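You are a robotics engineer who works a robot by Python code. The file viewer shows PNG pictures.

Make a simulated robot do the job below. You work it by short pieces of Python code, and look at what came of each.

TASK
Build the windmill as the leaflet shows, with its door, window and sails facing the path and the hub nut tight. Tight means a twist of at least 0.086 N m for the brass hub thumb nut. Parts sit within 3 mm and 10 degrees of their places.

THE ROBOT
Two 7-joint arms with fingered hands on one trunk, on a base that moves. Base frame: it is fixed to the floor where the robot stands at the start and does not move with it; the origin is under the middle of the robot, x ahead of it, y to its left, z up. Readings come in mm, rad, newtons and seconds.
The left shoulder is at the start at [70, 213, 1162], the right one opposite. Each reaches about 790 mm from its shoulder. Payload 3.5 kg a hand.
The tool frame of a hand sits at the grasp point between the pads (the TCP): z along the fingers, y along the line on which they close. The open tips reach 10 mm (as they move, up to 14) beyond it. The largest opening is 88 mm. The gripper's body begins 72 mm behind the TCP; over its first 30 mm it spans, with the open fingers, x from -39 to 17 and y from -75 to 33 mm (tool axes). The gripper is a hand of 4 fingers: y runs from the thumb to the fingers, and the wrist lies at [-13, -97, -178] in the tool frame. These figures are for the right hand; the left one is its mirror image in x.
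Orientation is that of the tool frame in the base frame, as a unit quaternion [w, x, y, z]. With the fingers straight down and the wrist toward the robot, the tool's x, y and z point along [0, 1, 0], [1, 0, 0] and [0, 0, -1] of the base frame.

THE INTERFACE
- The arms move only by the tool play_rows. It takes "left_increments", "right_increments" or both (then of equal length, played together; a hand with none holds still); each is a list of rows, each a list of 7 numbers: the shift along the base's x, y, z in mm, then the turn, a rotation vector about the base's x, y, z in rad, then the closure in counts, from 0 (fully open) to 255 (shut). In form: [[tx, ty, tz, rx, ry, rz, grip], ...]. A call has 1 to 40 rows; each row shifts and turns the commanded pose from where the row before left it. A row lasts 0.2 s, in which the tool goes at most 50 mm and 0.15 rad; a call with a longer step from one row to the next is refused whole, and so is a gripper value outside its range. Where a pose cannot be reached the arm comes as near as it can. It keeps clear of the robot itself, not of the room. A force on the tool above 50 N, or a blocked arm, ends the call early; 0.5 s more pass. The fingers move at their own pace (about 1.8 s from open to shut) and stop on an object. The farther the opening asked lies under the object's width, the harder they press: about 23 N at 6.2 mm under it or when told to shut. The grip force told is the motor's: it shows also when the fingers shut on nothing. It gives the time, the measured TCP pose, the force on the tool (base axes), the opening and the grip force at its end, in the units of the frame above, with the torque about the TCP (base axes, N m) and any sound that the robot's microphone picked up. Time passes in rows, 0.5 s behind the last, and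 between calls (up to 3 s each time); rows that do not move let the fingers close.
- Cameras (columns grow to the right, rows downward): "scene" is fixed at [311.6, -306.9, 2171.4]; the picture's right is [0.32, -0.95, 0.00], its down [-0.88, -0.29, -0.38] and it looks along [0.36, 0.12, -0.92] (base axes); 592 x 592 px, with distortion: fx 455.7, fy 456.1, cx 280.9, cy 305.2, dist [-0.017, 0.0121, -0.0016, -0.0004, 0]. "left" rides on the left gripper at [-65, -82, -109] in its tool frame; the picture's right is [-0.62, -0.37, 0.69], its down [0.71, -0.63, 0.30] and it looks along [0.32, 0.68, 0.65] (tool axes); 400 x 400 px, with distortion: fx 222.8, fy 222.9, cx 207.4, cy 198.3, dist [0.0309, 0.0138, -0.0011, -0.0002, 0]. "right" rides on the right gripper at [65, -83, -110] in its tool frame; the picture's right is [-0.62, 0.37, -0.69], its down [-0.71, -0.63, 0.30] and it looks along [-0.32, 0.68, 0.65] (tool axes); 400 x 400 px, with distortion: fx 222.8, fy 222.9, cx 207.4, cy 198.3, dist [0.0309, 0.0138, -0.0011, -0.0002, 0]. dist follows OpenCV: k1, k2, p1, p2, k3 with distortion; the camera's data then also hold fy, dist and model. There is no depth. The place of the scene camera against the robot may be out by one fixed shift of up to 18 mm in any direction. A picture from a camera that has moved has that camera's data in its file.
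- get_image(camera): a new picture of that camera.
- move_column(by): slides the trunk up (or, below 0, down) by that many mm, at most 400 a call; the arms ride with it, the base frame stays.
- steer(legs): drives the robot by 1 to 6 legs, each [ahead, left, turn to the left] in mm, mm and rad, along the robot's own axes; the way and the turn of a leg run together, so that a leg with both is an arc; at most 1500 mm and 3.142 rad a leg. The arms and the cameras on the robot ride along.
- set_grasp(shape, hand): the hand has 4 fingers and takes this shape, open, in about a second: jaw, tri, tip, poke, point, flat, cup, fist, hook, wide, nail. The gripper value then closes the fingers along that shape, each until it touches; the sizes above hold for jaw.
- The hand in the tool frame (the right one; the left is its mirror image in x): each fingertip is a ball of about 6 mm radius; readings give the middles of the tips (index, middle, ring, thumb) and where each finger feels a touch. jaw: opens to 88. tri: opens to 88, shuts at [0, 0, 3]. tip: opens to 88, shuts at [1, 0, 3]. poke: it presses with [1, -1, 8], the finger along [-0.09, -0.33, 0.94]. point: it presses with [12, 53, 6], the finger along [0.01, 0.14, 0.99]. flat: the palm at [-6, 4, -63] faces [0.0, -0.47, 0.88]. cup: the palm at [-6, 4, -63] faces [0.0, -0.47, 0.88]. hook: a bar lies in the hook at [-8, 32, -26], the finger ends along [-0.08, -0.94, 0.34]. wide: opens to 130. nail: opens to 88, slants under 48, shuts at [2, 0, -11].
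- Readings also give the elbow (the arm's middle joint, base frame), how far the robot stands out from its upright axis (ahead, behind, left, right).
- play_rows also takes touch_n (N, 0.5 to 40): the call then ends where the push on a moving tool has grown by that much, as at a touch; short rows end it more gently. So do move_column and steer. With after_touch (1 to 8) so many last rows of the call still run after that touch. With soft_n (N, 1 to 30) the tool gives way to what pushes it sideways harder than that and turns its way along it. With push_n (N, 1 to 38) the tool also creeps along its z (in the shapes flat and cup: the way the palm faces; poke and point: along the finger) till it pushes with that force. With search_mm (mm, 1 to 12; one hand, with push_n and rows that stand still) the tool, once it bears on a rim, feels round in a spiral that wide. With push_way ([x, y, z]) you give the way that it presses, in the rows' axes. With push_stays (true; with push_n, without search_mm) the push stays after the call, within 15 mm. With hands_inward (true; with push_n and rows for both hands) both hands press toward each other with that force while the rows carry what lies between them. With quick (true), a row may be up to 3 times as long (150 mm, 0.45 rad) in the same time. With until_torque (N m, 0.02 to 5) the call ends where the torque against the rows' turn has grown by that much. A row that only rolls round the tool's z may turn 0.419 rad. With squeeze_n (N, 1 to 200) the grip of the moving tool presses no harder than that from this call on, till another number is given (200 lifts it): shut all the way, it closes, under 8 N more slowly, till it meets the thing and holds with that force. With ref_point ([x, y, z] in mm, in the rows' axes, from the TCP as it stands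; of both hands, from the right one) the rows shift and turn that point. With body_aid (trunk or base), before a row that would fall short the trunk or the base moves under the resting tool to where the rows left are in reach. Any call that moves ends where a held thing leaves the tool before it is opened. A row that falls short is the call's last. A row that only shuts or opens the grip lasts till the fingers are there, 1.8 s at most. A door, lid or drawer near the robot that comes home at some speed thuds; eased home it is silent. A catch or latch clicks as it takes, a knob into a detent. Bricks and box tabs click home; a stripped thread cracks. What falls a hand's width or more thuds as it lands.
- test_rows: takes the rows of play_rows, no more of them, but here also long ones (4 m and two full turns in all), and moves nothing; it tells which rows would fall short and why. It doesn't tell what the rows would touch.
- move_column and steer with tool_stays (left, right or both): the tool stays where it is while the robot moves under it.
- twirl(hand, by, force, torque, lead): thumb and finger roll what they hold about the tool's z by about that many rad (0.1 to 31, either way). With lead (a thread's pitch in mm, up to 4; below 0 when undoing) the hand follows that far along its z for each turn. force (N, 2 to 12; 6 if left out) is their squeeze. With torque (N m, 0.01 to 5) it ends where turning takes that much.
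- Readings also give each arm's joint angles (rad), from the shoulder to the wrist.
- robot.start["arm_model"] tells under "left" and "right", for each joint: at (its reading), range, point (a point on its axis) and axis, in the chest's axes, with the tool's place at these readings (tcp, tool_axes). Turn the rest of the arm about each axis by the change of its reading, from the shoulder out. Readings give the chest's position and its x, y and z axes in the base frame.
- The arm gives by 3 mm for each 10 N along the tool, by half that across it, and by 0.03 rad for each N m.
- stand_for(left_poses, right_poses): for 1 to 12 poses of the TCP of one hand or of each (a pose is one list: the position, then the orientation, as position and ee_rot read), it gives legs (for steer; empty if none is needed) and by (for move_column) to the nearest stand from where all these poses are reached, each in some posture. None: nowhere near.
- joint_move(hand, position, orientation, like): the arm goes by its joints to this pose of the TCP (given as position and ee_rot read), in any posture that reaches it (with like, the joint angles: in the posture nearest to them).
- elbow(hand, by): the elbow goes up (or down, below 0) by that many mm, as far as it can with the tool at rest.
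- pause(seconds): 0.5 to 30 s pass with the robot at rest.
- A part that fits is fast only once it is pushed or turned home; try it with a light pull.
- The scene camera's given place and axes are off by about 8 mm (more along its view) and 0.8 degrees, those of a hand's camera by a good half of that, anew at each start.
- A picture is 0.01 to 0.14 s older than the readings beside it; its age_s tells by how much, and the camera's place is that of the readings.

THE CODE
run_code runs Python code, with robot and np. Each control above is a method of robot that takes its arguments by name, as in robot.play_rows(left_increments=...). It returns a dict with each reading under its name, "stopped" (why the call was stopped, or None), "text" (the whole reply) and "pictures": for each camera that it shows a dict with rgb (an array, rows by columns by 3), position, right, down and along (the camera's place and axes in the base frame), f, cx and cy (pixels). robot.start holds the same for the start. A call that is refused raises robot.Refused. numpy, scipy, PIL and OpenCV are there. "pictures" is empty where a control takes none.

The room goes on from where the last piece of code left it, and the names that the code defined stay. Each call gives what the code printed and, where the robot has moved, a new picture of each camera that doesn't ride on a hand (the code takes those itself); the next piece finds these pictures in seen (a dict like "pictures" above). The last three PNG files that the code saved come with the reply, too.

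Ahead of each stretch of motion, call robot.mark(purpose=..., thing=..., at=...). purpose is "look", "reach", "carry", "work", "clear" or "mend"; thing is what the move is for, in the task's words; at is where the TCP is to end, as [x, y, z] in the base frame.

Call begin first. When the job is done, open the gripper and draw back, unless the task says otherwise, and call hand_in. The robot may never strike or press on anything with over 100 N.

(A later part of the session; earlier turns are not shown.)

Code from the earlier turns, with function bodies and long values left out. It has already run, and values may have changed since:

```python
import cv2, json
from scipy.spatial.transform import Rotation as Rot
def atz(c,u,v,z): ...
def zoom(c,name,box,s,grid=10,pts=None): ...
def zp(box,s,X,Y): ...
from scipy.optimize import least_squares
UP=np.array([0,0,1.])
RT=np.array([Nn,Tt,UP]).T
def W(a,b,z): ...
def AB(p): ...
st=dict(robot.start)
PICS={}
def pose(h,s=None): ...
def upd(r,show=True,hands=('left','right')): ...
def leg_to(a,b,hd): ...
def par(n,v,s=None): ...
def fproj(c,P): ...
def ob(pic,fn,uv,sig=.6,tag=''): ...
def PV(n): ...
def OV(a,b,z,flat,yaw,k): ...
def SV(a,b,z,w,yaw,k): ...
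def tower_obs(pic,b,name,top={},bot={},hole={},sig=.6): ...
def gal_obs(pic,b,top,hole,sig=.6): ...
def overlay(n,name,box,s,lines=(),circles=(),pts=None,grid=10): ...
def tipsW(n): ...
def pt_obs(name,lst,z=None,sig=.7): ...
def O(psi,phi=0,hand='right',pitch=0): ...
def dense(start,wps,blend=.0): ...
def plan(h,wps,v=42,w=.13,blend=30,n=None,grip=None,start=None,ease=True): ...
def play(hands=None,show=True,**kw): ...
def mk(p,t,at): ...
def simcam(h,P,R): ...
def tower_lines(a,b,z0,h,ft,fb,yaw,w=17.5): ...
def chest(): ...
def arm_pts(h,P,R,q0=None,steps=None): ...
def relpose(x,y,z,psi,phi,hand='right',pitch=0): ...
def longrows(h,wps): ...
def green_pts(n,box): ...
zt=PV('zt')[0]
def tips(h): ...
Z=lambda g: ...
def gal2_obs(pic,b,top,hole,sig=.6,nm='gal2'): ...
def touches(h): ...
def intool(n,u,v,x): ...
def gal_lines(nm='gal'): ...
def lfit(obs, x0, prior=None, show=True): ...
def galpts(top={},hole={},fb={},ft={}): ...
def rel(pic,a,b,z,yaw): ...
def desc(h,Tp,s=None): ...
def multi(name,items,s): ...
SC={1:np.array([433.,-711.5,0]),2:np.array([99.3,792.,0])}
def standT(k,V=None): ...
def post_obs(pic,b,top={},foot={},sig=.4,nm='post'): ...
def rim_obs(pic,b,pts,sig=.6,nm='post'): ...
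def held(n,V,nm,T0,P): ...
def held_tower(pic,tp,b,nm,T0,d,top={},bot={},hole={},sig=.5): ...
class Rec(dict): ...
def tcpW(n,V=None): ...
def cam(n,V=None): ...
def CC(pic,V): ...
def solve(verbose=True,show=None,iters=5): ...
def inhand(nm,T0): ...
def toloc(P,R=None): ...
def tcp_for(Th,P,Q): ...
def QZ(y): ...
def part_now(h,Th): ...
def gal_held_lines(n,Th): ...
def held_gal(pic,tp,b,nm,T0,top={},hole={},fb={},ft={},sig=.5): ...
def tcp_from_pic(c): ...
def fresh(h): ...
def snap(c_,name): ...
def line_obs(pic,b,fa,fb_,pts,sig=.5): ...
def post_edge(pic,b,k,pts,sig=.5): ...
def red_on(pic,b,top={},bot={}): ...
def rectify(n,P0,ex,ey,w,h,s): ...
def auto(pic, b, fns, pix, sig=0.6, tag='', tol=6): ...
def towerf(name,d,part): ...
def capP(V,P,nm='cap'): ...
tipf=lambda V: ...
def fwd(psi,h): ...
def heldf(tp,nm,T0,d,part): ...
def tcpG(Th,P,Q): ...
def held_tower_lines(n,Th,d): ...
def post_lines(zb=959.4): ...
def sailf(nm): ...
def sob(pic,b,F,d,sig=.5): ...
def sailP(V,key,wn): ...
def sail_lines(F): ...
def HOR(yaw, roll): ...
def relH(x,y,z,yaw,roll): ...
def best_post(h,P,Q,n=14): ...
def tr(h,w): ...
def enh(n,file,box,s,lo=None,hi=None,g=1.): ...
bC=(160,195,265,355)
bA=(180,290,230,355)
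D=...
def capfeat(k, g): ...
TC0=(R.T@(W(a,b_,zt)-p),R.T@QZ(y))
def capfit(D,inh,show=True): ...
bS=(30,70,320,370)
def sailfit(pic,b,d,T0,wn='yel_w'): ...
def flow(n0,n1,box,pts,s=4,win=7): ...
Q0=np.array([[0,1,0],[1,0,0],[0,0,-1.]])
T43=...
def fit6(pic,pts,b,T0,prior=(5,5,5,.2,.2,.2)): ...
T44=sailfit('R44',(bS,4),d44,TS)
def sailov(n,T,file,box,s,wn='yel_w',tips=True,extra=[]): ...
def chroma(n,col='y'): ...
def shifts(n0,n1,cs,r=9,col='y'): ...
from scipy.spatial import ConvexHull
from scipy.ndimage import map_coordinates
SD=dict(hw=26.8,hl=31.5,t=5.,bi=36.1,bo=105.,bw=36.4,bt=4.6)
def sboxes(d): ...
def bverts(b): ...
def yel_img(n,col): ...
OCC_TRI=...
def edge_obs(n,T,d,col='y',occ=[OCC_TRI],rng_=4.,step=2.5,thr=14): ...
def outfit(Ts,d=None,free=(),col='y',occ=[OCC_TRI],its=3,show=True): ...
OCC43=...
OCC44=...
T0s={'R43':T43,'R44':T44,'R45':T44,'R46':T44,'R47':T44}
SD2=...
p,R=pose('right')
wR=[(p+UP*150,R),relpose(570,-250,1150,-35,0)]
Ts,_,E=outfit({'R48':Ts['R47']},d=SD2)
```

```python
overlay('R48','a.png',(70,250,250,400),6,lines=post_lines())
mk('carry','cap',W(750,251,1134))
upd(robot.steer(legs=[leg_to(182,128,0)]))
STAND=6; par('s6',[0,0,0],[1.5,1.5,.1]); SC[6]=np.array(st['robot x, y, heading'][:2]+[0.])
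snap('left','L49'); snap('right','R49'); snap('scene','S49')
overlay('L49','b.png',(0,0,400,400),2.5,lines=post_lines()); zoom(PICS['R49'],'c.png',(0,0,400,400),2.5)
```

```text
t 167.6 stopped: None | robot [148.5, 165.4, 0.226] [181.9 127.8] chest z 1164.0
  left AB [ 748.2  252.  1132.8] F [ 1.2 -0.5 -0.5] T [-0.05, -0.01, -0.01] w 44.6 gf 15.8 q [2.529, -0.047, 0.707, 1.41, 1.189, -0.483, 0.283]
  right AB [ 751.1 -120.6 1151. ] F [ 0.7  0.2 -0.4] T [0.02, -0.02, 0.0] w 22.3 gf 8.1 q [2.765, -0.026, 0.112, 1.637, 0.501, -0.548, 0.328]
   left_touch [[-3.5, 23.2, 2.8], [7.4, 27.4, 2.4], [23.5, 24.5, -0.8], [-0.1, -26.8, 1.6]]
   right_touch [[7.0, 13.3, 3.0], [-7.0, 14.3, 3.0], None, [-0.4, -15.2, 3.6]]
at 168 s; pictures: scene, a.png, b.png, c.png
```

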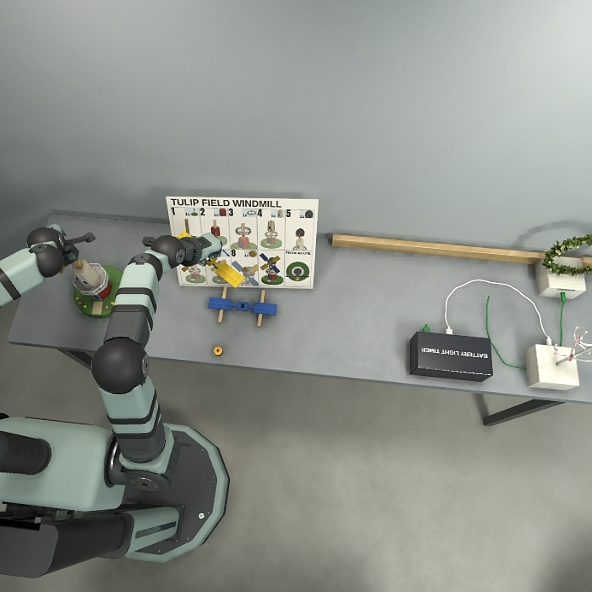

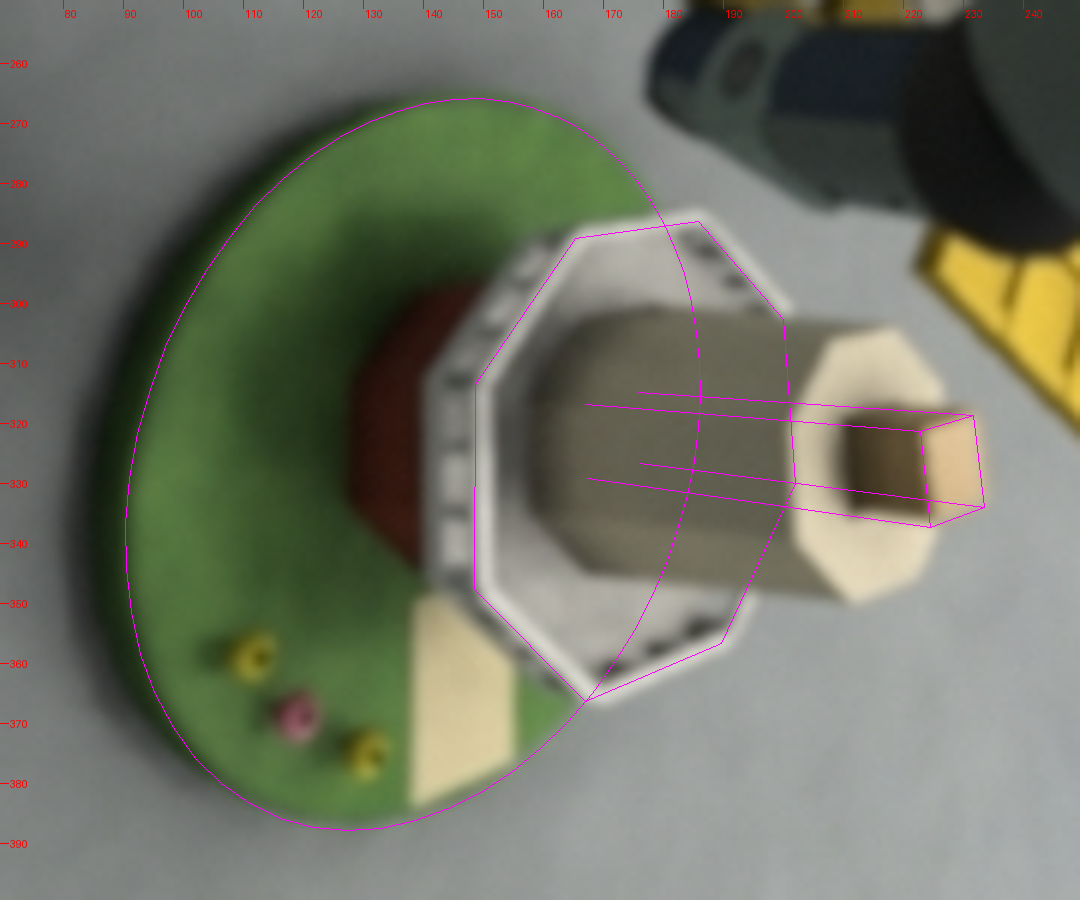

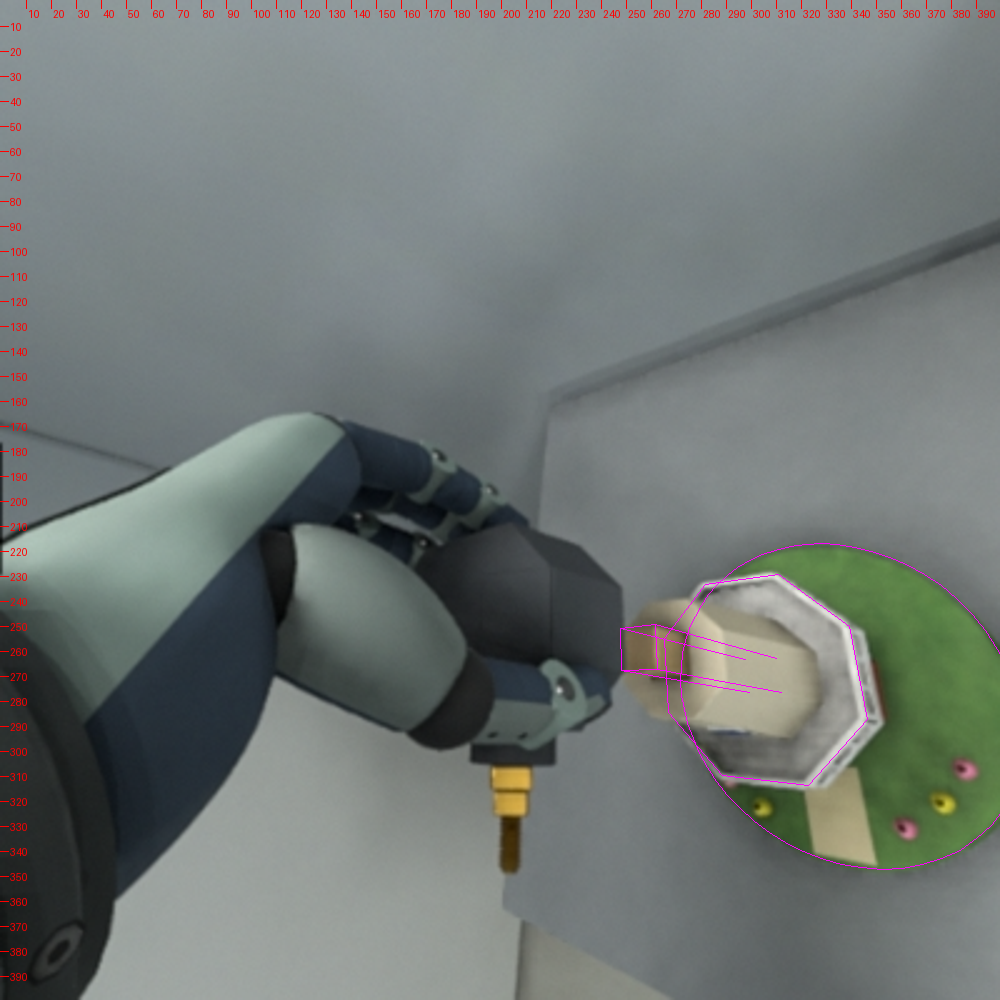

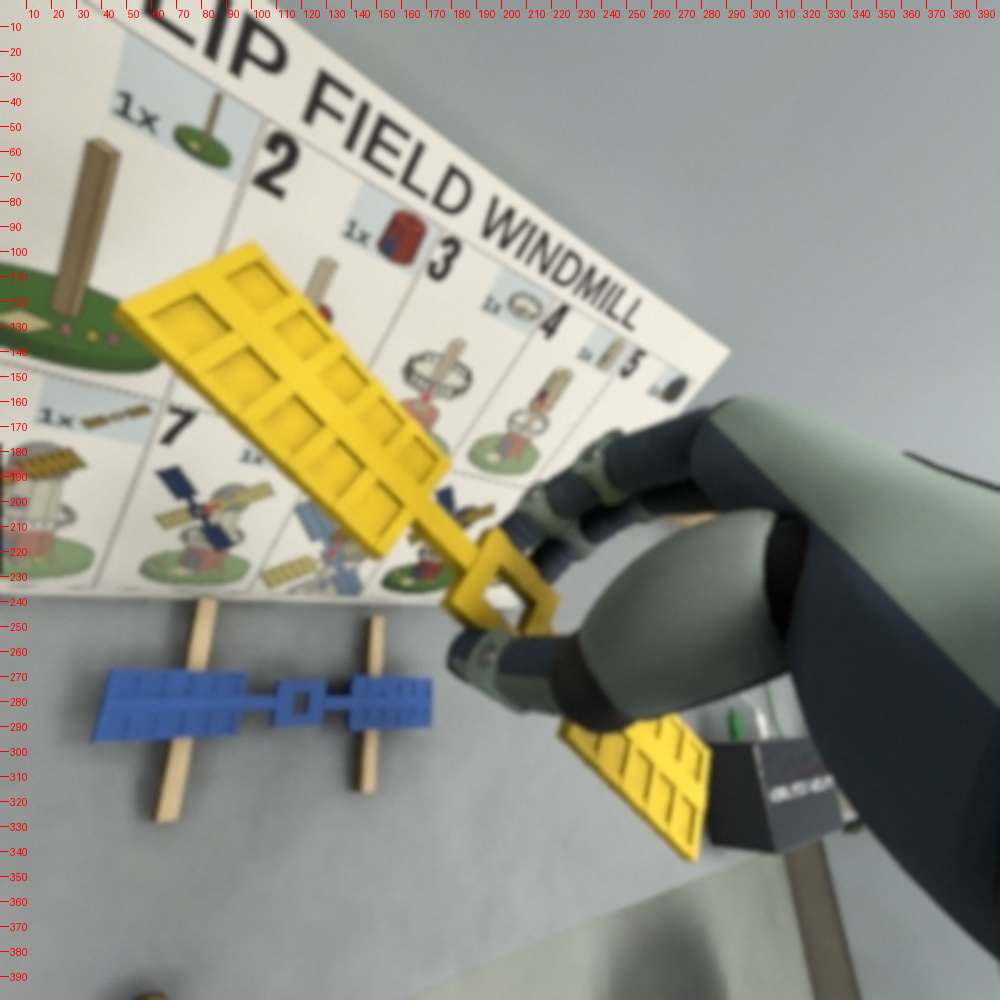

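```python
bP=(235,225,310,305)
enh('L49','a.png',bP,14,30,200,.9)
enh('L49','b.png',bC,8,20,110,.8)
zoom(PICS['L49'],'c.png',bA,10)
a,b_,y=PV('post'); c=cam('L49')
for k in range(4): print(k,((fproj(c,SV(a,b_,PV('post_d')[0],PV('post_d')[1],y,k))-bP[:2]+.5)*14).round(0))
for k in range(8): print(k,((fproj(c,OV(a,b_,1044.7,45.3,y,k))-bP[:2]+.5)*14).round(0))
```

```text
0 [183. 367.]
1 [189. 603.]
2 [393. 597.]
3 [381. 349.]
0 [338. 210.]
1 [194. 403.]
2 [201. 664.]
3 [367. 865.]
4 [620. 874.]
5 [797. 657.]
6 [768. 357.]
7 [569. 181.]
at 168 s; pictures: a.png, b.png, c.png
```

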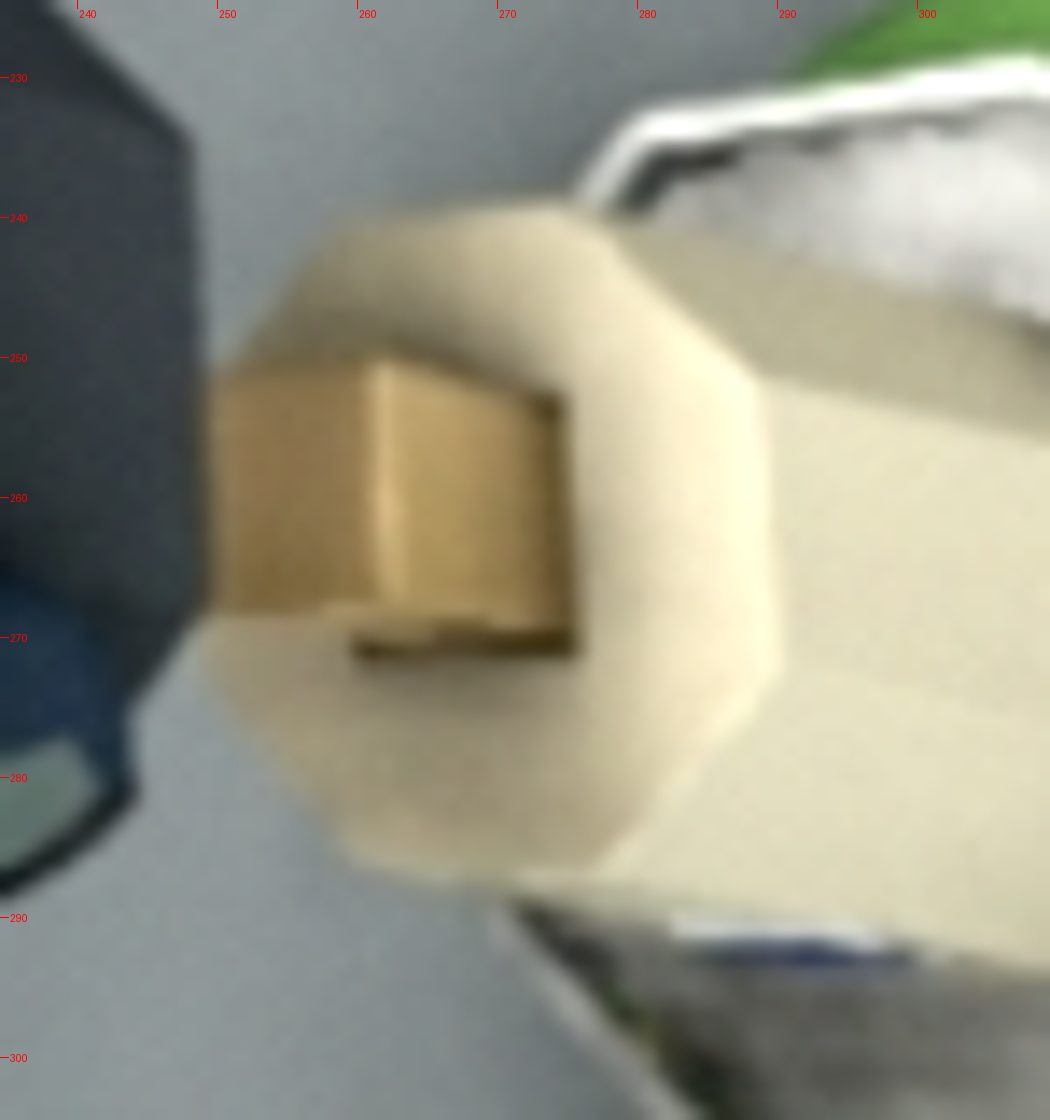

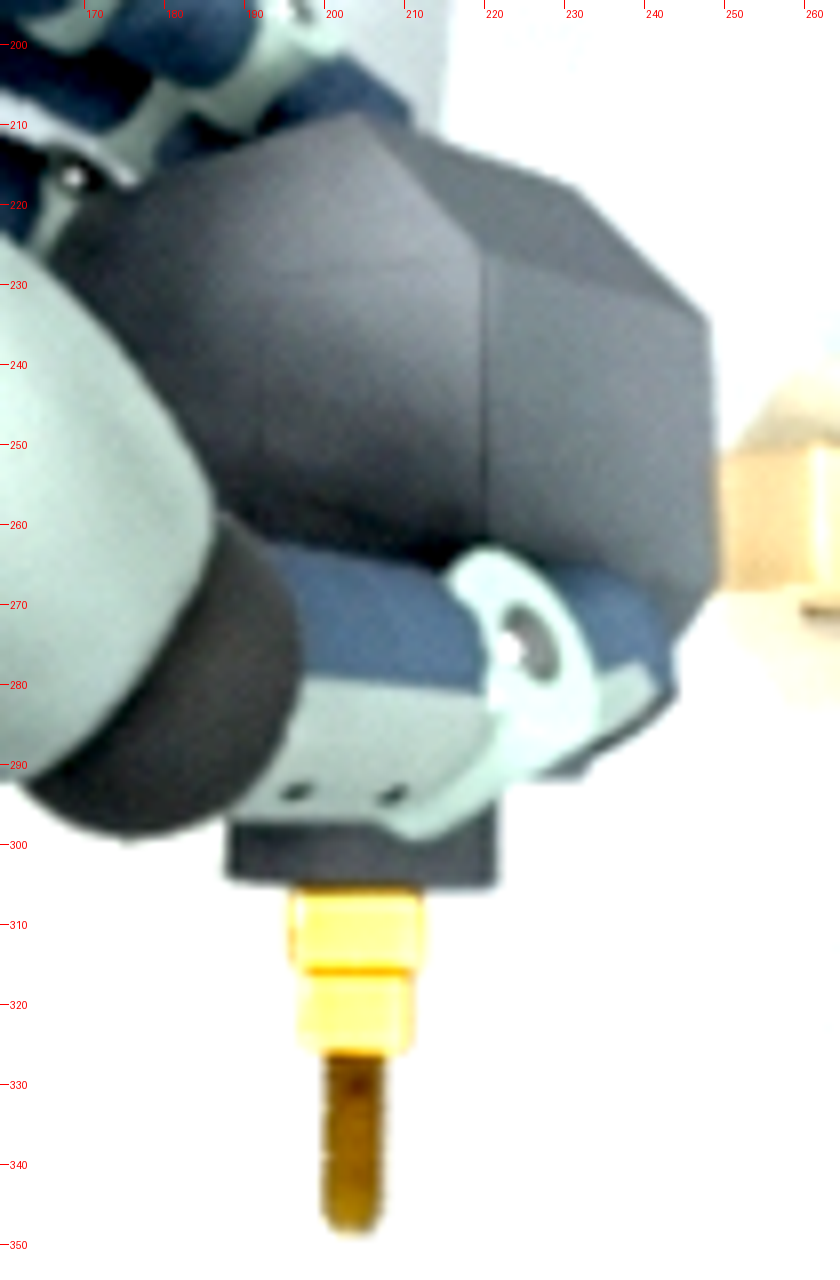

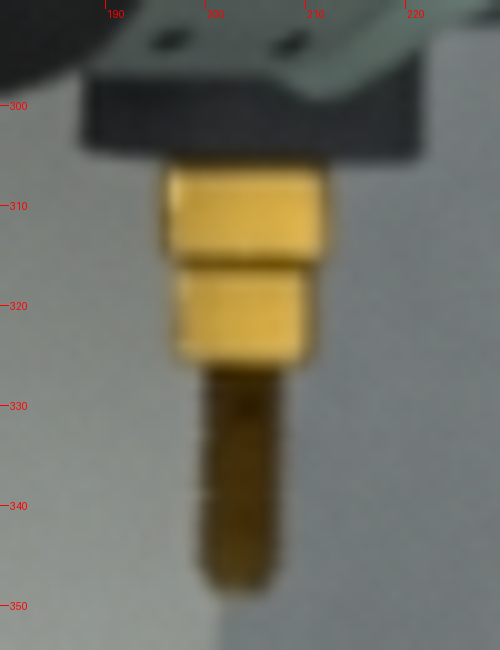

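```python
post_obs('L49',(bP,14),top={2:(398,608),3:(386,356)},sig=.35)
solve(show=['post','post_d','s6','p_L49'])
D['L49']=dict(top6=(484,250),bot6=(709,322),bot5=(721,587),bot7=(573,186),tip=(237,596),k2l=(177,363),k2r=(307,364),k1l=(167,257),k1r=(324,262))
gC,TH_=capfit(D,['L39','L49']); ThC=TH_['L49']
a,b_,y=PV('post')
PL,RL=tcpG(ThC,W(a,b_,1073),QZ(y)); p,R=tcpW('L49'); print(AB(PL),AB(p),np.degrees(Rot.from_matrix(RL@R.T).as_rotvec()))
```

```text
post [742.1 258.6   4.4] sd [0.7 0.7 0.4]
post_d [1067.8   15.3  887.7   84. ] sd [0.6 0.1 0.5 0.2]
s6 [0.4 0.2 0. ] sd [0.9 1.1 0.1]
p_L49 [ 0. -0.  0.] [ 0.1  0.1 -0. ] sd [0.11 0.11 0.11] [0.7 0.7 0.7]
rms 0.61 worst [('L9', 'gal3 top1', [-0.2, 1.6]), ('R15', 'post top0', [-0.7, -0.9]), ('L9', 'gal3 top4', [-1.2, -0.7]), ('L21', 'post top2', [0.7, -0.6]), ('L9', 'gal3 top5', [0.9, 0.6])]
g [30.9 64.2 14.9 44.  10.6 14.7 50.3  8.5 11.  56.2] sd [0.3 0.3 0.3 0.2 0.2 1.  0.3 0.2 1.  0.2] rms 4.75
L29 [ -37.6 -253.7   -4.2   19.9    0.     0. ]
L30 [ -38.7 -253.6   -4.1   22.3    0.    -0. ]
L39 [14.3  3.6 26.2] [-1.1 -0.1  9.2] sd [0.4 0.4 0.6] [0.7 0.4 0.4] (array([ 729.7,  892.1, 1114.1]), array([13.8,  0.2, -0.8]))
L49 [14.   3.3 26.3] [-2.2 -0.9  9.9] sd [0.4 0.4 0.6] [0.7 0.4 0.4] (array([ 742.3,  266.3, 1106.6]), array([ 4.2, -0. , -1.9]))
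[ 748.8  244.7 1098.8] [ 748.8  253.3 1132.9] [1.8 0.6 0.2]
at 168 s; pictures: none, as the robot has not moved
```

```python
a,b_,y=PV('cap')
gC,TH_=capfit(D,['L39','L49']); ThC=TH_['L49']
pa,pb,py=PV('post')
PL,RL=tcpG(ThC,W(pa,pb,1073),QZ(py)); p,R=tcpW('L49'); print(AB(PL),AB(p),np.degrees(Rot.from_matrix(RL@R.T).as_rotvec()))
```

```text
g [30.4 60.9 15.9 41.7 10.1 14.4 47.7  8.1 10.8 54.6] sd [0.3 0.3 0.3 0.2 0.2 1.  0.2 0.2 1.  0.2] rms 0.25
L29 [-1.2  0.6  0.2  0.7 -0.   0. ]
L30 [-2.2  0.6  0.3  3.1  0.   0. ]
L39 [11.6 -0.2 21.1] [-0.4 -0.5 10.2] sd [0.4 0.4 0.6] [0.7 0.4 0.4] (array([ 729.4,  887.4, 1119.2]), array([14.8, -0.2, -0.2]))
L49 [11.3 -0.5 21.3] [-1.5 -1.3 11. ] sd [0.4 0.4 0.6] [0.7 0.4 0.4] (array([ 741.1,  261.8, 1111.7]), array([ 5.3, -0.4, -1.3]))
[ 749.9  249.5 1093.9] [ 748.8  253.3 1132.9] [ 1.1  0.8 -0.9]
at 168 s; pictures: none, as the robot has not moved
```

```python
ThC=(TH_['L49'][0],TC0[1]@Rot.from_rotvec(np.radians([-1.0,-.9,11.0])).as_matrix())
PL,RL=tcpG(ThC,W(pa,pb,1073),QZ(py))
mk('carry','cap',toloc(PL)-UP*28)
play(left=plan('left',[(PL,RL)],v=14,start=tcpW('L49')))
snap('left','L50')
bQ=(215,205,345,325)
overlay('L50','a.png',bQ,9,lines=post_lines()+tower_lines(pa,pb,960.3,84.4,44.3,53.8,py)); enh('L50','b.png',bQ,9,30,210,.9)
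enh('L49','c.png',(240,215,370,335),9,30,210,.9)
```

```text
t 168.8 stopped: None | robot [148.4, 165.3, 0.226] [181.8 127.7] chest z 1164.0
  left AB [ 748.5  247.5 1095.6] F [-0.  -0.1 -0.6] T [-0.01, -0.02, 0.02] w 44.6 gf 15.8 q [2.471, -0.038, 0.716, 1.482, 1.154, -0.393, 0.358]
   left_touch [[-2.4, 22.6, 3.5], [7.5, 27.9, 2.4], [22.7, 24.3, 0.6], [-0.1, -27.2, 1.7]]
   right_touch [[6.6, 13.2, 3.2], [-7.4, 12.8, 3.2], None, [0.0, -15.3, 1.6]]
  >> ['left_touch: [[-2.4, 22.6, 3.5], [7.5, 27.9, 2.4], [22.7, 24.3, 0.6], [-0.1, -27.2, 1.7]]', 'right_touch: [[6.6, 13.2, 3.2], [-7.4, 12.8, 3.2], -, [0.0, -15.3, 1.6]]', "left joints allow a turn about the tool's z of: [2.967, -0.349]"]
at 169 s; pictures: scene, a.png, b.png, c.png
```

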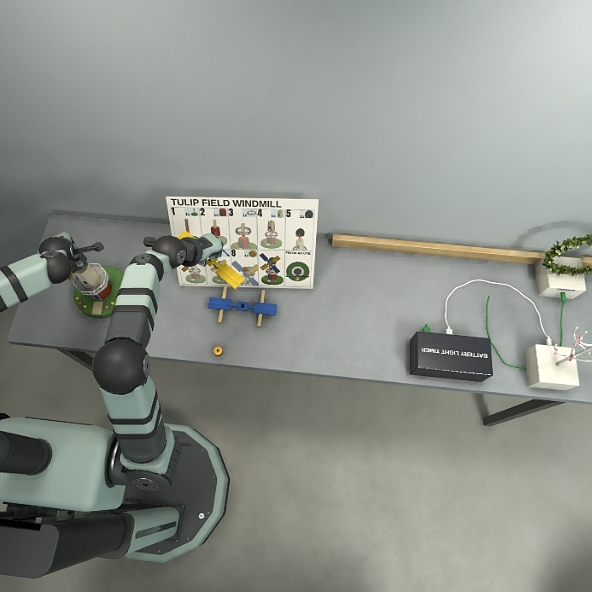

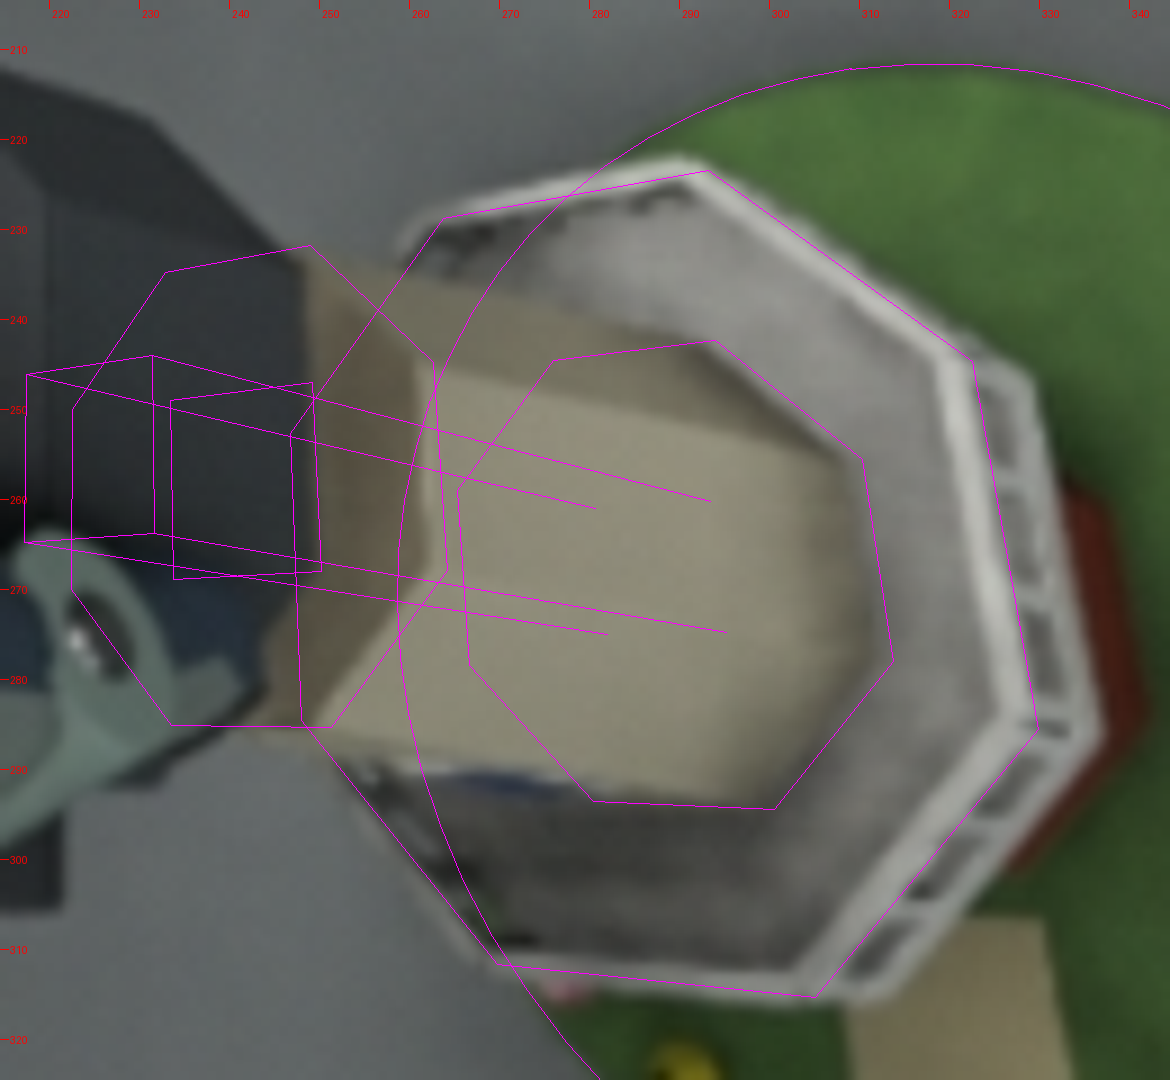

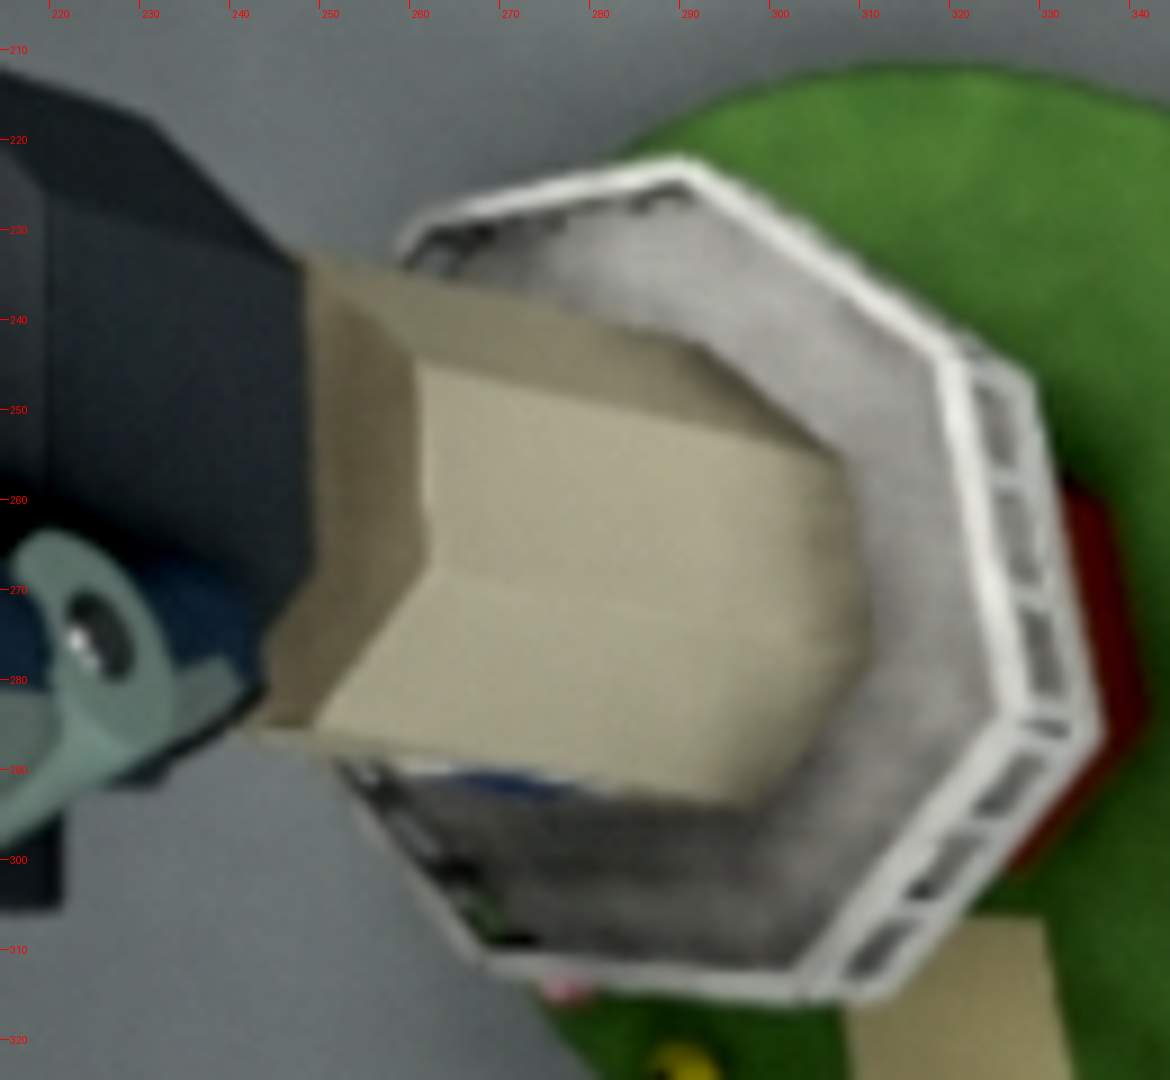

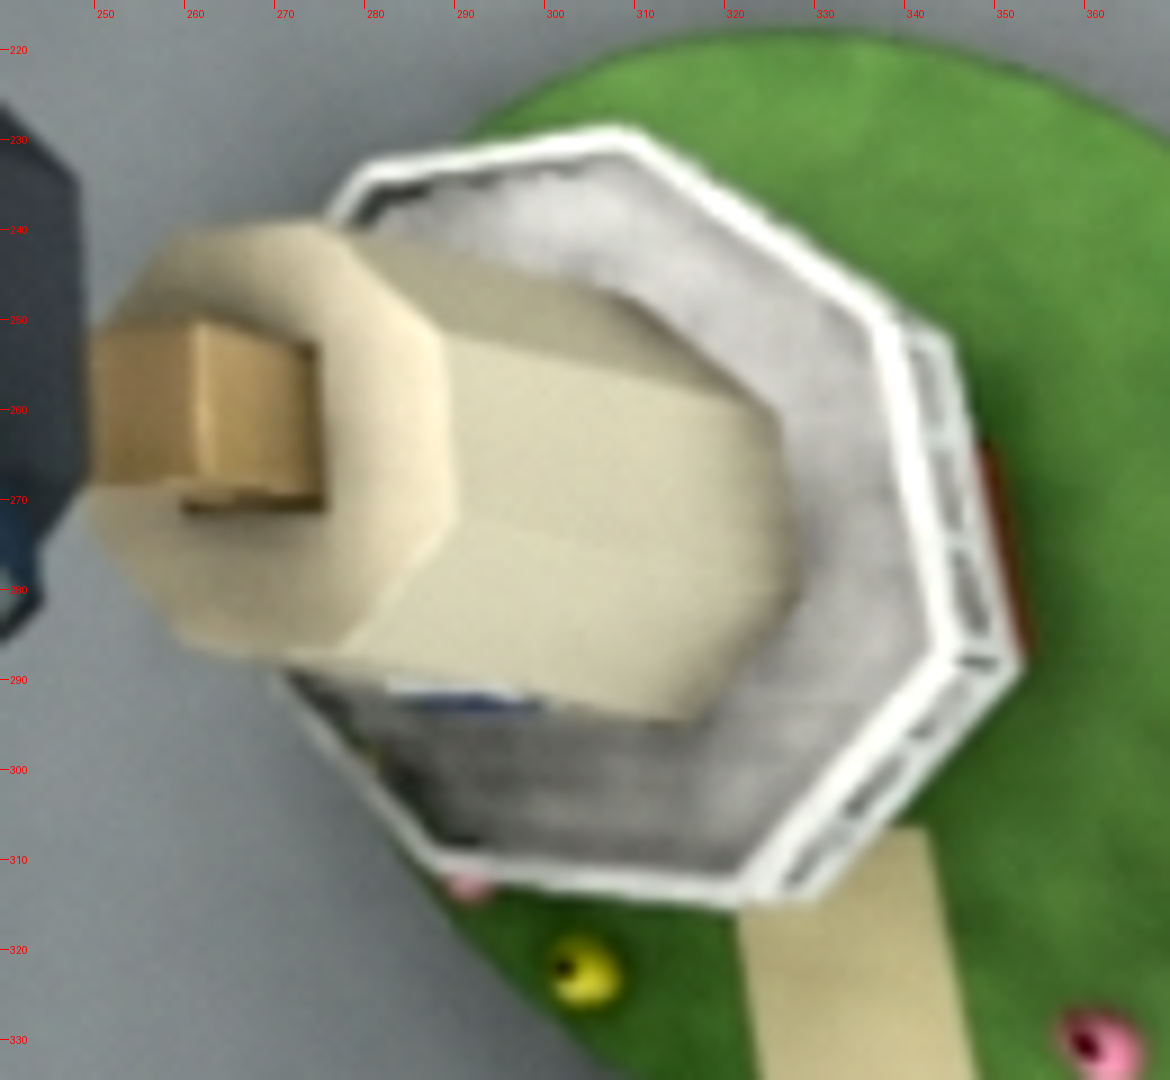

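```python
b49=((240,215,370,335),9); b50=(bQ,9)
pairs={'cr6':((445,333),(415,358),184.6),'cr5':((460,517),(433,565),184.6),'cr4':((342,652),(313,727),184.6),'go1':((622,122),(686,154),113),'gi1':((615,153),(682,185),113),'gi2':((875,333),(936,365),113),'gi3':((938,650),(1003,708),113),'gi4':((738,878),(790,973),113),'gb1':((1027,668),(1105,738),92),'gb2':((950,338),(1034,376),92),'path1':((926,827),(1044,919),28)}
for k,(u,v,z) in pairs.items():
    par('f_'+k,AB(atz(cam('L49'),*zp(*b49,*u),zt+z)),[50,50,1.0 if k[:2]=='cr' else 2.])
    ob('L49',lambda V,k=k:RT@V['f_'+k],zp(*b49,*u),.4,k); ob('L50',lambda V,k=k:RT@V['f_'+k],zp(*b50,*v),.4,k)
solve(show=['post','s6','p_L49','p_L50'])
pa,pb,py=PV('post'); print(desc('left',ThC,tcpW('L50')), shifts('L49','L50',[(203,318)]))
```

```text
post [742.2 258.6   4.4] sd [0.7 0.7 0.4]
s6 [0.2 0.  0. ] sd [0.8 1.  0.1]
p_L49 [-0.05  0.   -0.01] [0.2 0.3 0.2] sd [0.1  0.1  0.11] [0.5 0.5 0.6]
p_L50 [ 0.06 -0.01  0.02] [-0.2 -0.3 -0.4] sd [0.1  0.1  0.11] [0.5 0.5 0.6]
rms 0.61 worst [('L9', 'gal3 top1', [-0.2, 1.6]), ('R15', 'post top0', [-0.7, -0.9]), ('L9', 'gal3 top4', [-1.2, -0.7]), ('L21', 'post top2', [0.7, -0.6]), ('L9', 'gal3 top5', [0.9, 0.6])]
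(array([ 741.6,  256.6, 1073.5]), array([ 4.2, -0.1, -0.1])) [(np.float64(-0.125), np.float64(0.0))]
at 169 s; pictures: none, as the robot has not moved
```

```python
P_,e_=desc('left',ThC,tcpW('L50')); d=RT@np.array([pa-P_[0],pb-P_[1],0])
rows=[[*(d*.7+[0,0,-1]),0,0,0,255],[*(d*.3+[0,0,-2]),0,0,0,255]]+[[0,0,-2,0,0,0,255]]*5
mk('carry','cap',pose('left')[0]+d-UP*29)
play(left=rows,touch_n=3)
snap('left','L51'); print(desc('left',ThC,tcpW('L51')),shifts('L50','L51',[(203,318)]))
overlay('L51','a.png',(190,195,330,355),7,lines=post_lines()+tower_lines(pa,pb,960.3,84.4,44.3,53.8,py))
```

```text
t 170.6 stopped: None | robot [148.4, 165.3, 0.226] [181.8 127.7] chest z 1164.0
  left AB [ 749.6  248.5 1082.6] F [-0.9  1.1 -0.6] T [0.01, 0.01, -0.03] w 44.6 gf 15.9 q [2.45, -0.033, 0.712, 1.503, 1.14, -0.363, 0.382]
   left_touch [[-2.5, 23.3, 3.0], [7.7, 28.2, 2.9], [22.4, 25.7, 0.0], [1.6, -27.0, 1.9]]
   right_touch [[6.3, 13.0, 3.4], [-7.1, 13.2, 2.9], None, [1.6, -15.1, 2.3]]
  >> ['left_touch: [[-2.5, 23.3, 3.0], [7.7, 28.2, 2.9], [22.4, 25.7, 0.0], [1.6, -27.0, 1.9]]', 'right_touch: [[6.3, 13.0, 3.4], [-7.1, 13.2, 2.9], -, [1.6, -15.1, 2.3]]', "left joints allow a turn about the tool's z of: [3.142, -0.524]"]
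(array([ 743. ,  258.8, 1061.1]), array([ 4.3, -0.1, -0.1])) [(np.float64(-2.125), np.float64(0.125))]
at 171 s; pictures: scene, a.png
```

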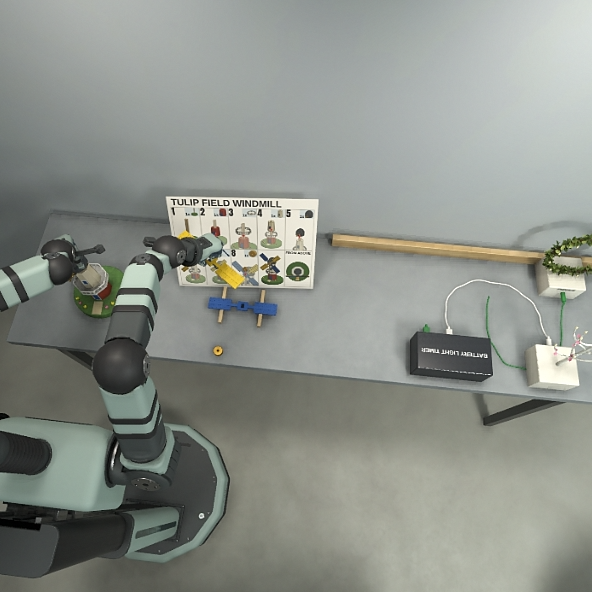

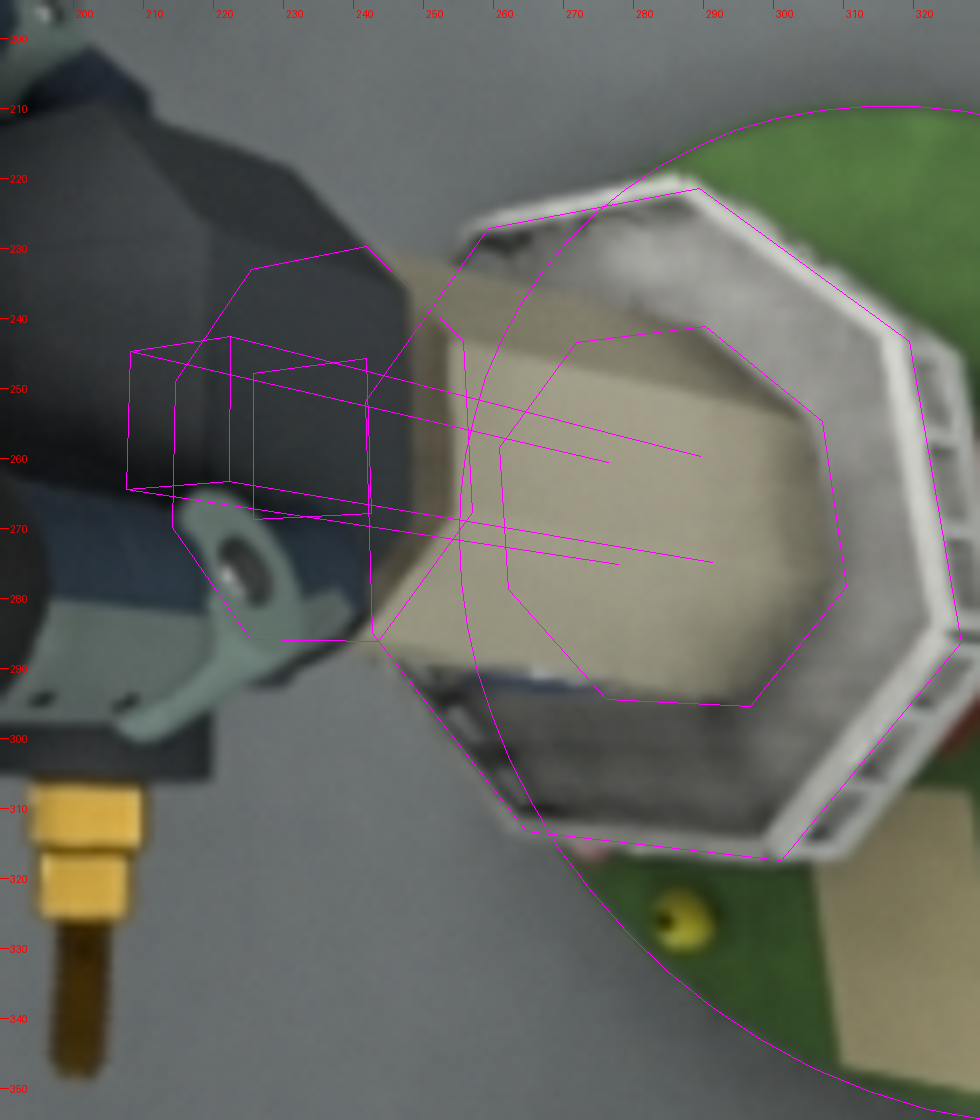

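```python
d=np.array([-.7,.8,0])
rows=[[*(d+[0,0,-3]),0,0,0,255]]+[[0,0,-4,0,0,0,255]]*2+[[0,0,-2,0,0,0,255]]*5
mk('carry','cap',pose('left')[0]-UP*16.5)
play(left=rows,touch_n=5)
snap('left','L52'); print(desc('left',ThC,tcpW('L52')),shifts('L50','L52',[(203,318)]))
overlay('L52','a.png',(190,195,330,355),7,lines=post_lines()[-2:])
```

```text
t 172.7 stopped: stopped in row 8 (left hand): the force on the tool changed by as much as was asked; the commanded pose now lies on the row's line, as far along as the tool got | robot [148.4, 165.3, 0.226] [181.8 127.7] chest z 1164.0
  left AB [ 748.5  249.5 1066.4] F [ 0.7 -1.  -0.1] T [0.04, -0.02, -0.01] w 43.9 gf 16.1 q [2.426, -0.028, 0.709, 1.529, 1.127, -0.326, 0.412]
   left_touch [[-3.0, 22.7, 3.7], [8.5, 27.7, 3.0], [23.3, 25.7, 0.4], [1.1, -26.9, 2.2]]
   right_touch [[8.4, 13.5, 3.2], [-7.7, 12.3, 2.4], None, [1.1, -15.0, 1.9]]
  >> ['left_touch: [[-3.0, 22.7, 3.7], [8.5, 27.7, 3.0], [23.3, 25.7, 0.4], [1.1, -26.9, 2.2]]', 'right_touch: [[8.4, 13.5, 3.2], [-7.7, 12.3, 2.4], -, [1.1, -15.0, 1.9]]', "left joints allow a turn about the tool's z of: [3.142, -0.524]", "stopped in row 8 (left hand): the force on the tool changed by as much as was asked; the commanded pose now lies on the row's line, as far along as the tool got"]
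(array([ 742.4,  258.8, 1045.2]), array([ 4.2, -0. , -0. ])) [(np.float64(-2.0), np.float64(-0.25))]
at 173 s; pictures: scene, a.png
```

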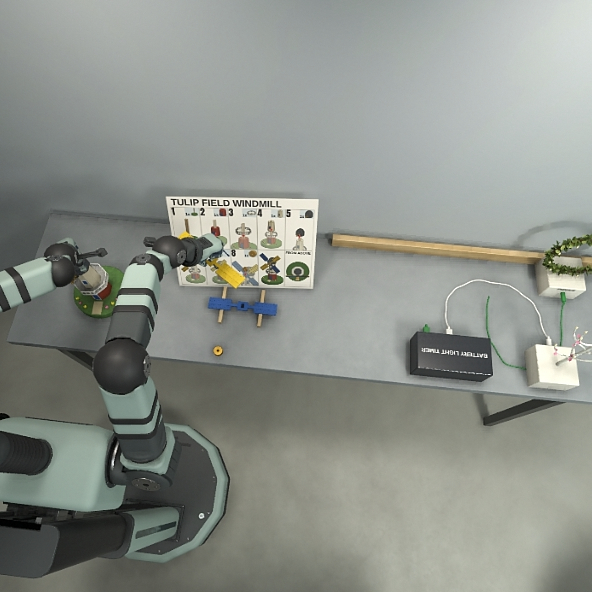

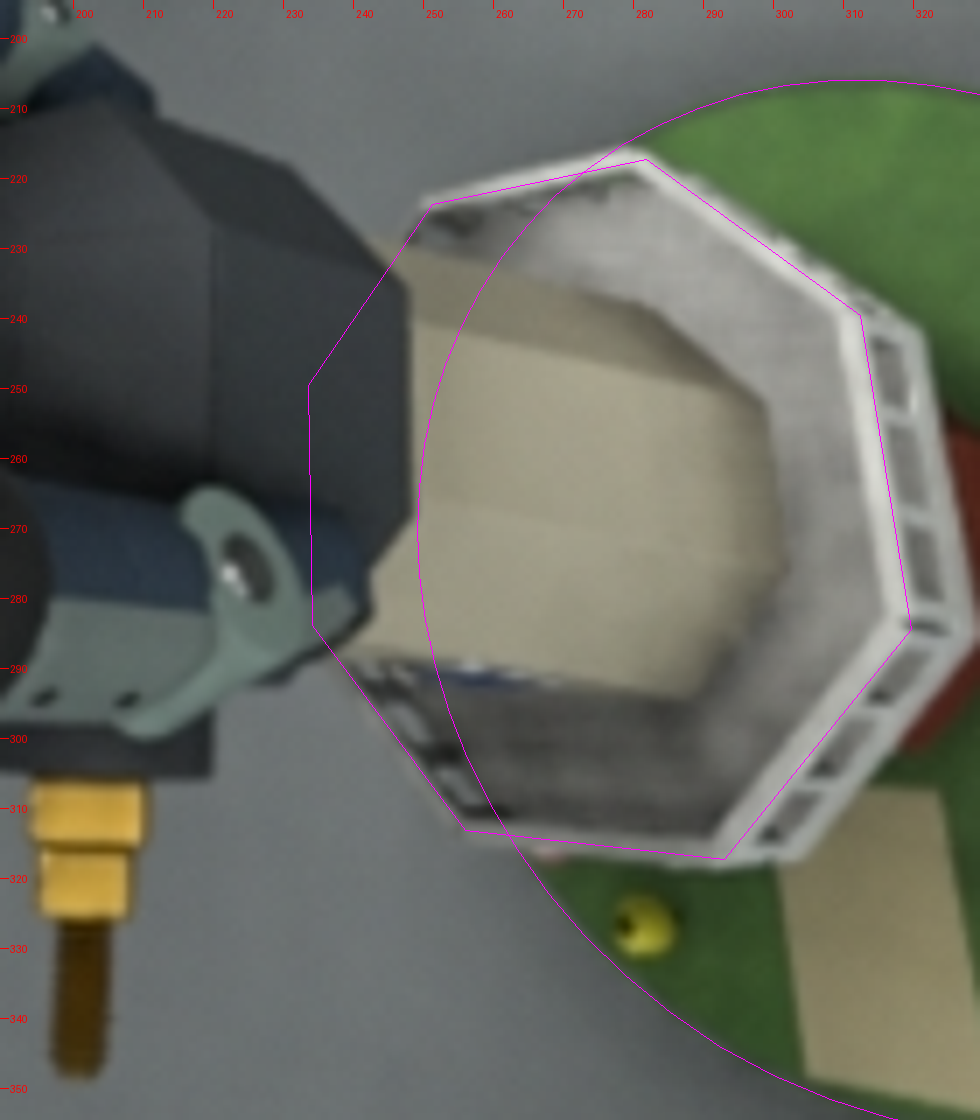

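```python
p,R=pose('left'); wL=[(p+UP*65,R),relpose(490,230,1150,25,0,'left')]
print(tr('left',wL)); mk('clear','cap',wL[-1][0])
play(left=[Z(60)])
snap('left','L53')
play(left=plan('left',wL,v=42,grip=60,blend=30))
snap('left','L54'); snap('right','R54')
zoom(PICS['L53'],'a.png',(150,180,350,380),5); zoom(PICS['L54'],'b.png',(0,0,400,400),2.5); zoom(PICS['R54'],'c.png',bS,4)
```

```text
ok
t 174.1 stopped: None | robot [148.4, 165.3, 0.226] [181.8 127.7] chest z 1164.0
  left AB [ 749.3  249.7 1066.1] F [-1.1 -1.   0.4] T [0.0, -0.02, 0.03] w 69.4 gf 0.2 q [2.426, -0.026, 0.71, 1.534, 1.126, -0.325, 0.415]
   right_touch [[8.6, 12.2, 4.0], [-8.2, 13.2, 3.1], None, [0.0, -15.6, 2.2]]
  >> ['left_mean force: [0.59, -0.08, 0.67]', 'right_mean force: [0.03, -0.04, -0.23]', 'right_touch: [[8.6, 12.2, 4.0], [-8.2, 13.2, 3.1], -, [0.0, -15.6, 2.2]]', "left joints allow a turn about the tool's z of: [3.142, -0.524]"]
t 176.4 stopped: None | robot [148.4, 165.3, 0.226] [181.8 127.7] chest z 1163.5
  left AB [ 670.7  357.1 1151.4] F [0.5 0.4 0. ] T [0.01, -0.01, 0.02] w 67.7 gf 0.0 q [2.847, 0.422, 0.644, 1.963, 1.07, -0.297, 0.087]
   right_touch [[7.7, 12.9, 3.7], [-7.5, 13.1, 4.1], None, [0.1, -14.6, 1.9]]
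  >> ['right_touch: [[7.7, 12.9, 3.7], [-7.5, 13.1, 4.1], -, [0.1, -14.6, 1.9]]', "left joints allow a turn about the tool's z of: [4.538, -1.222]"]
at 176 s; pictures: scene, a.png, b.png, c.png
```

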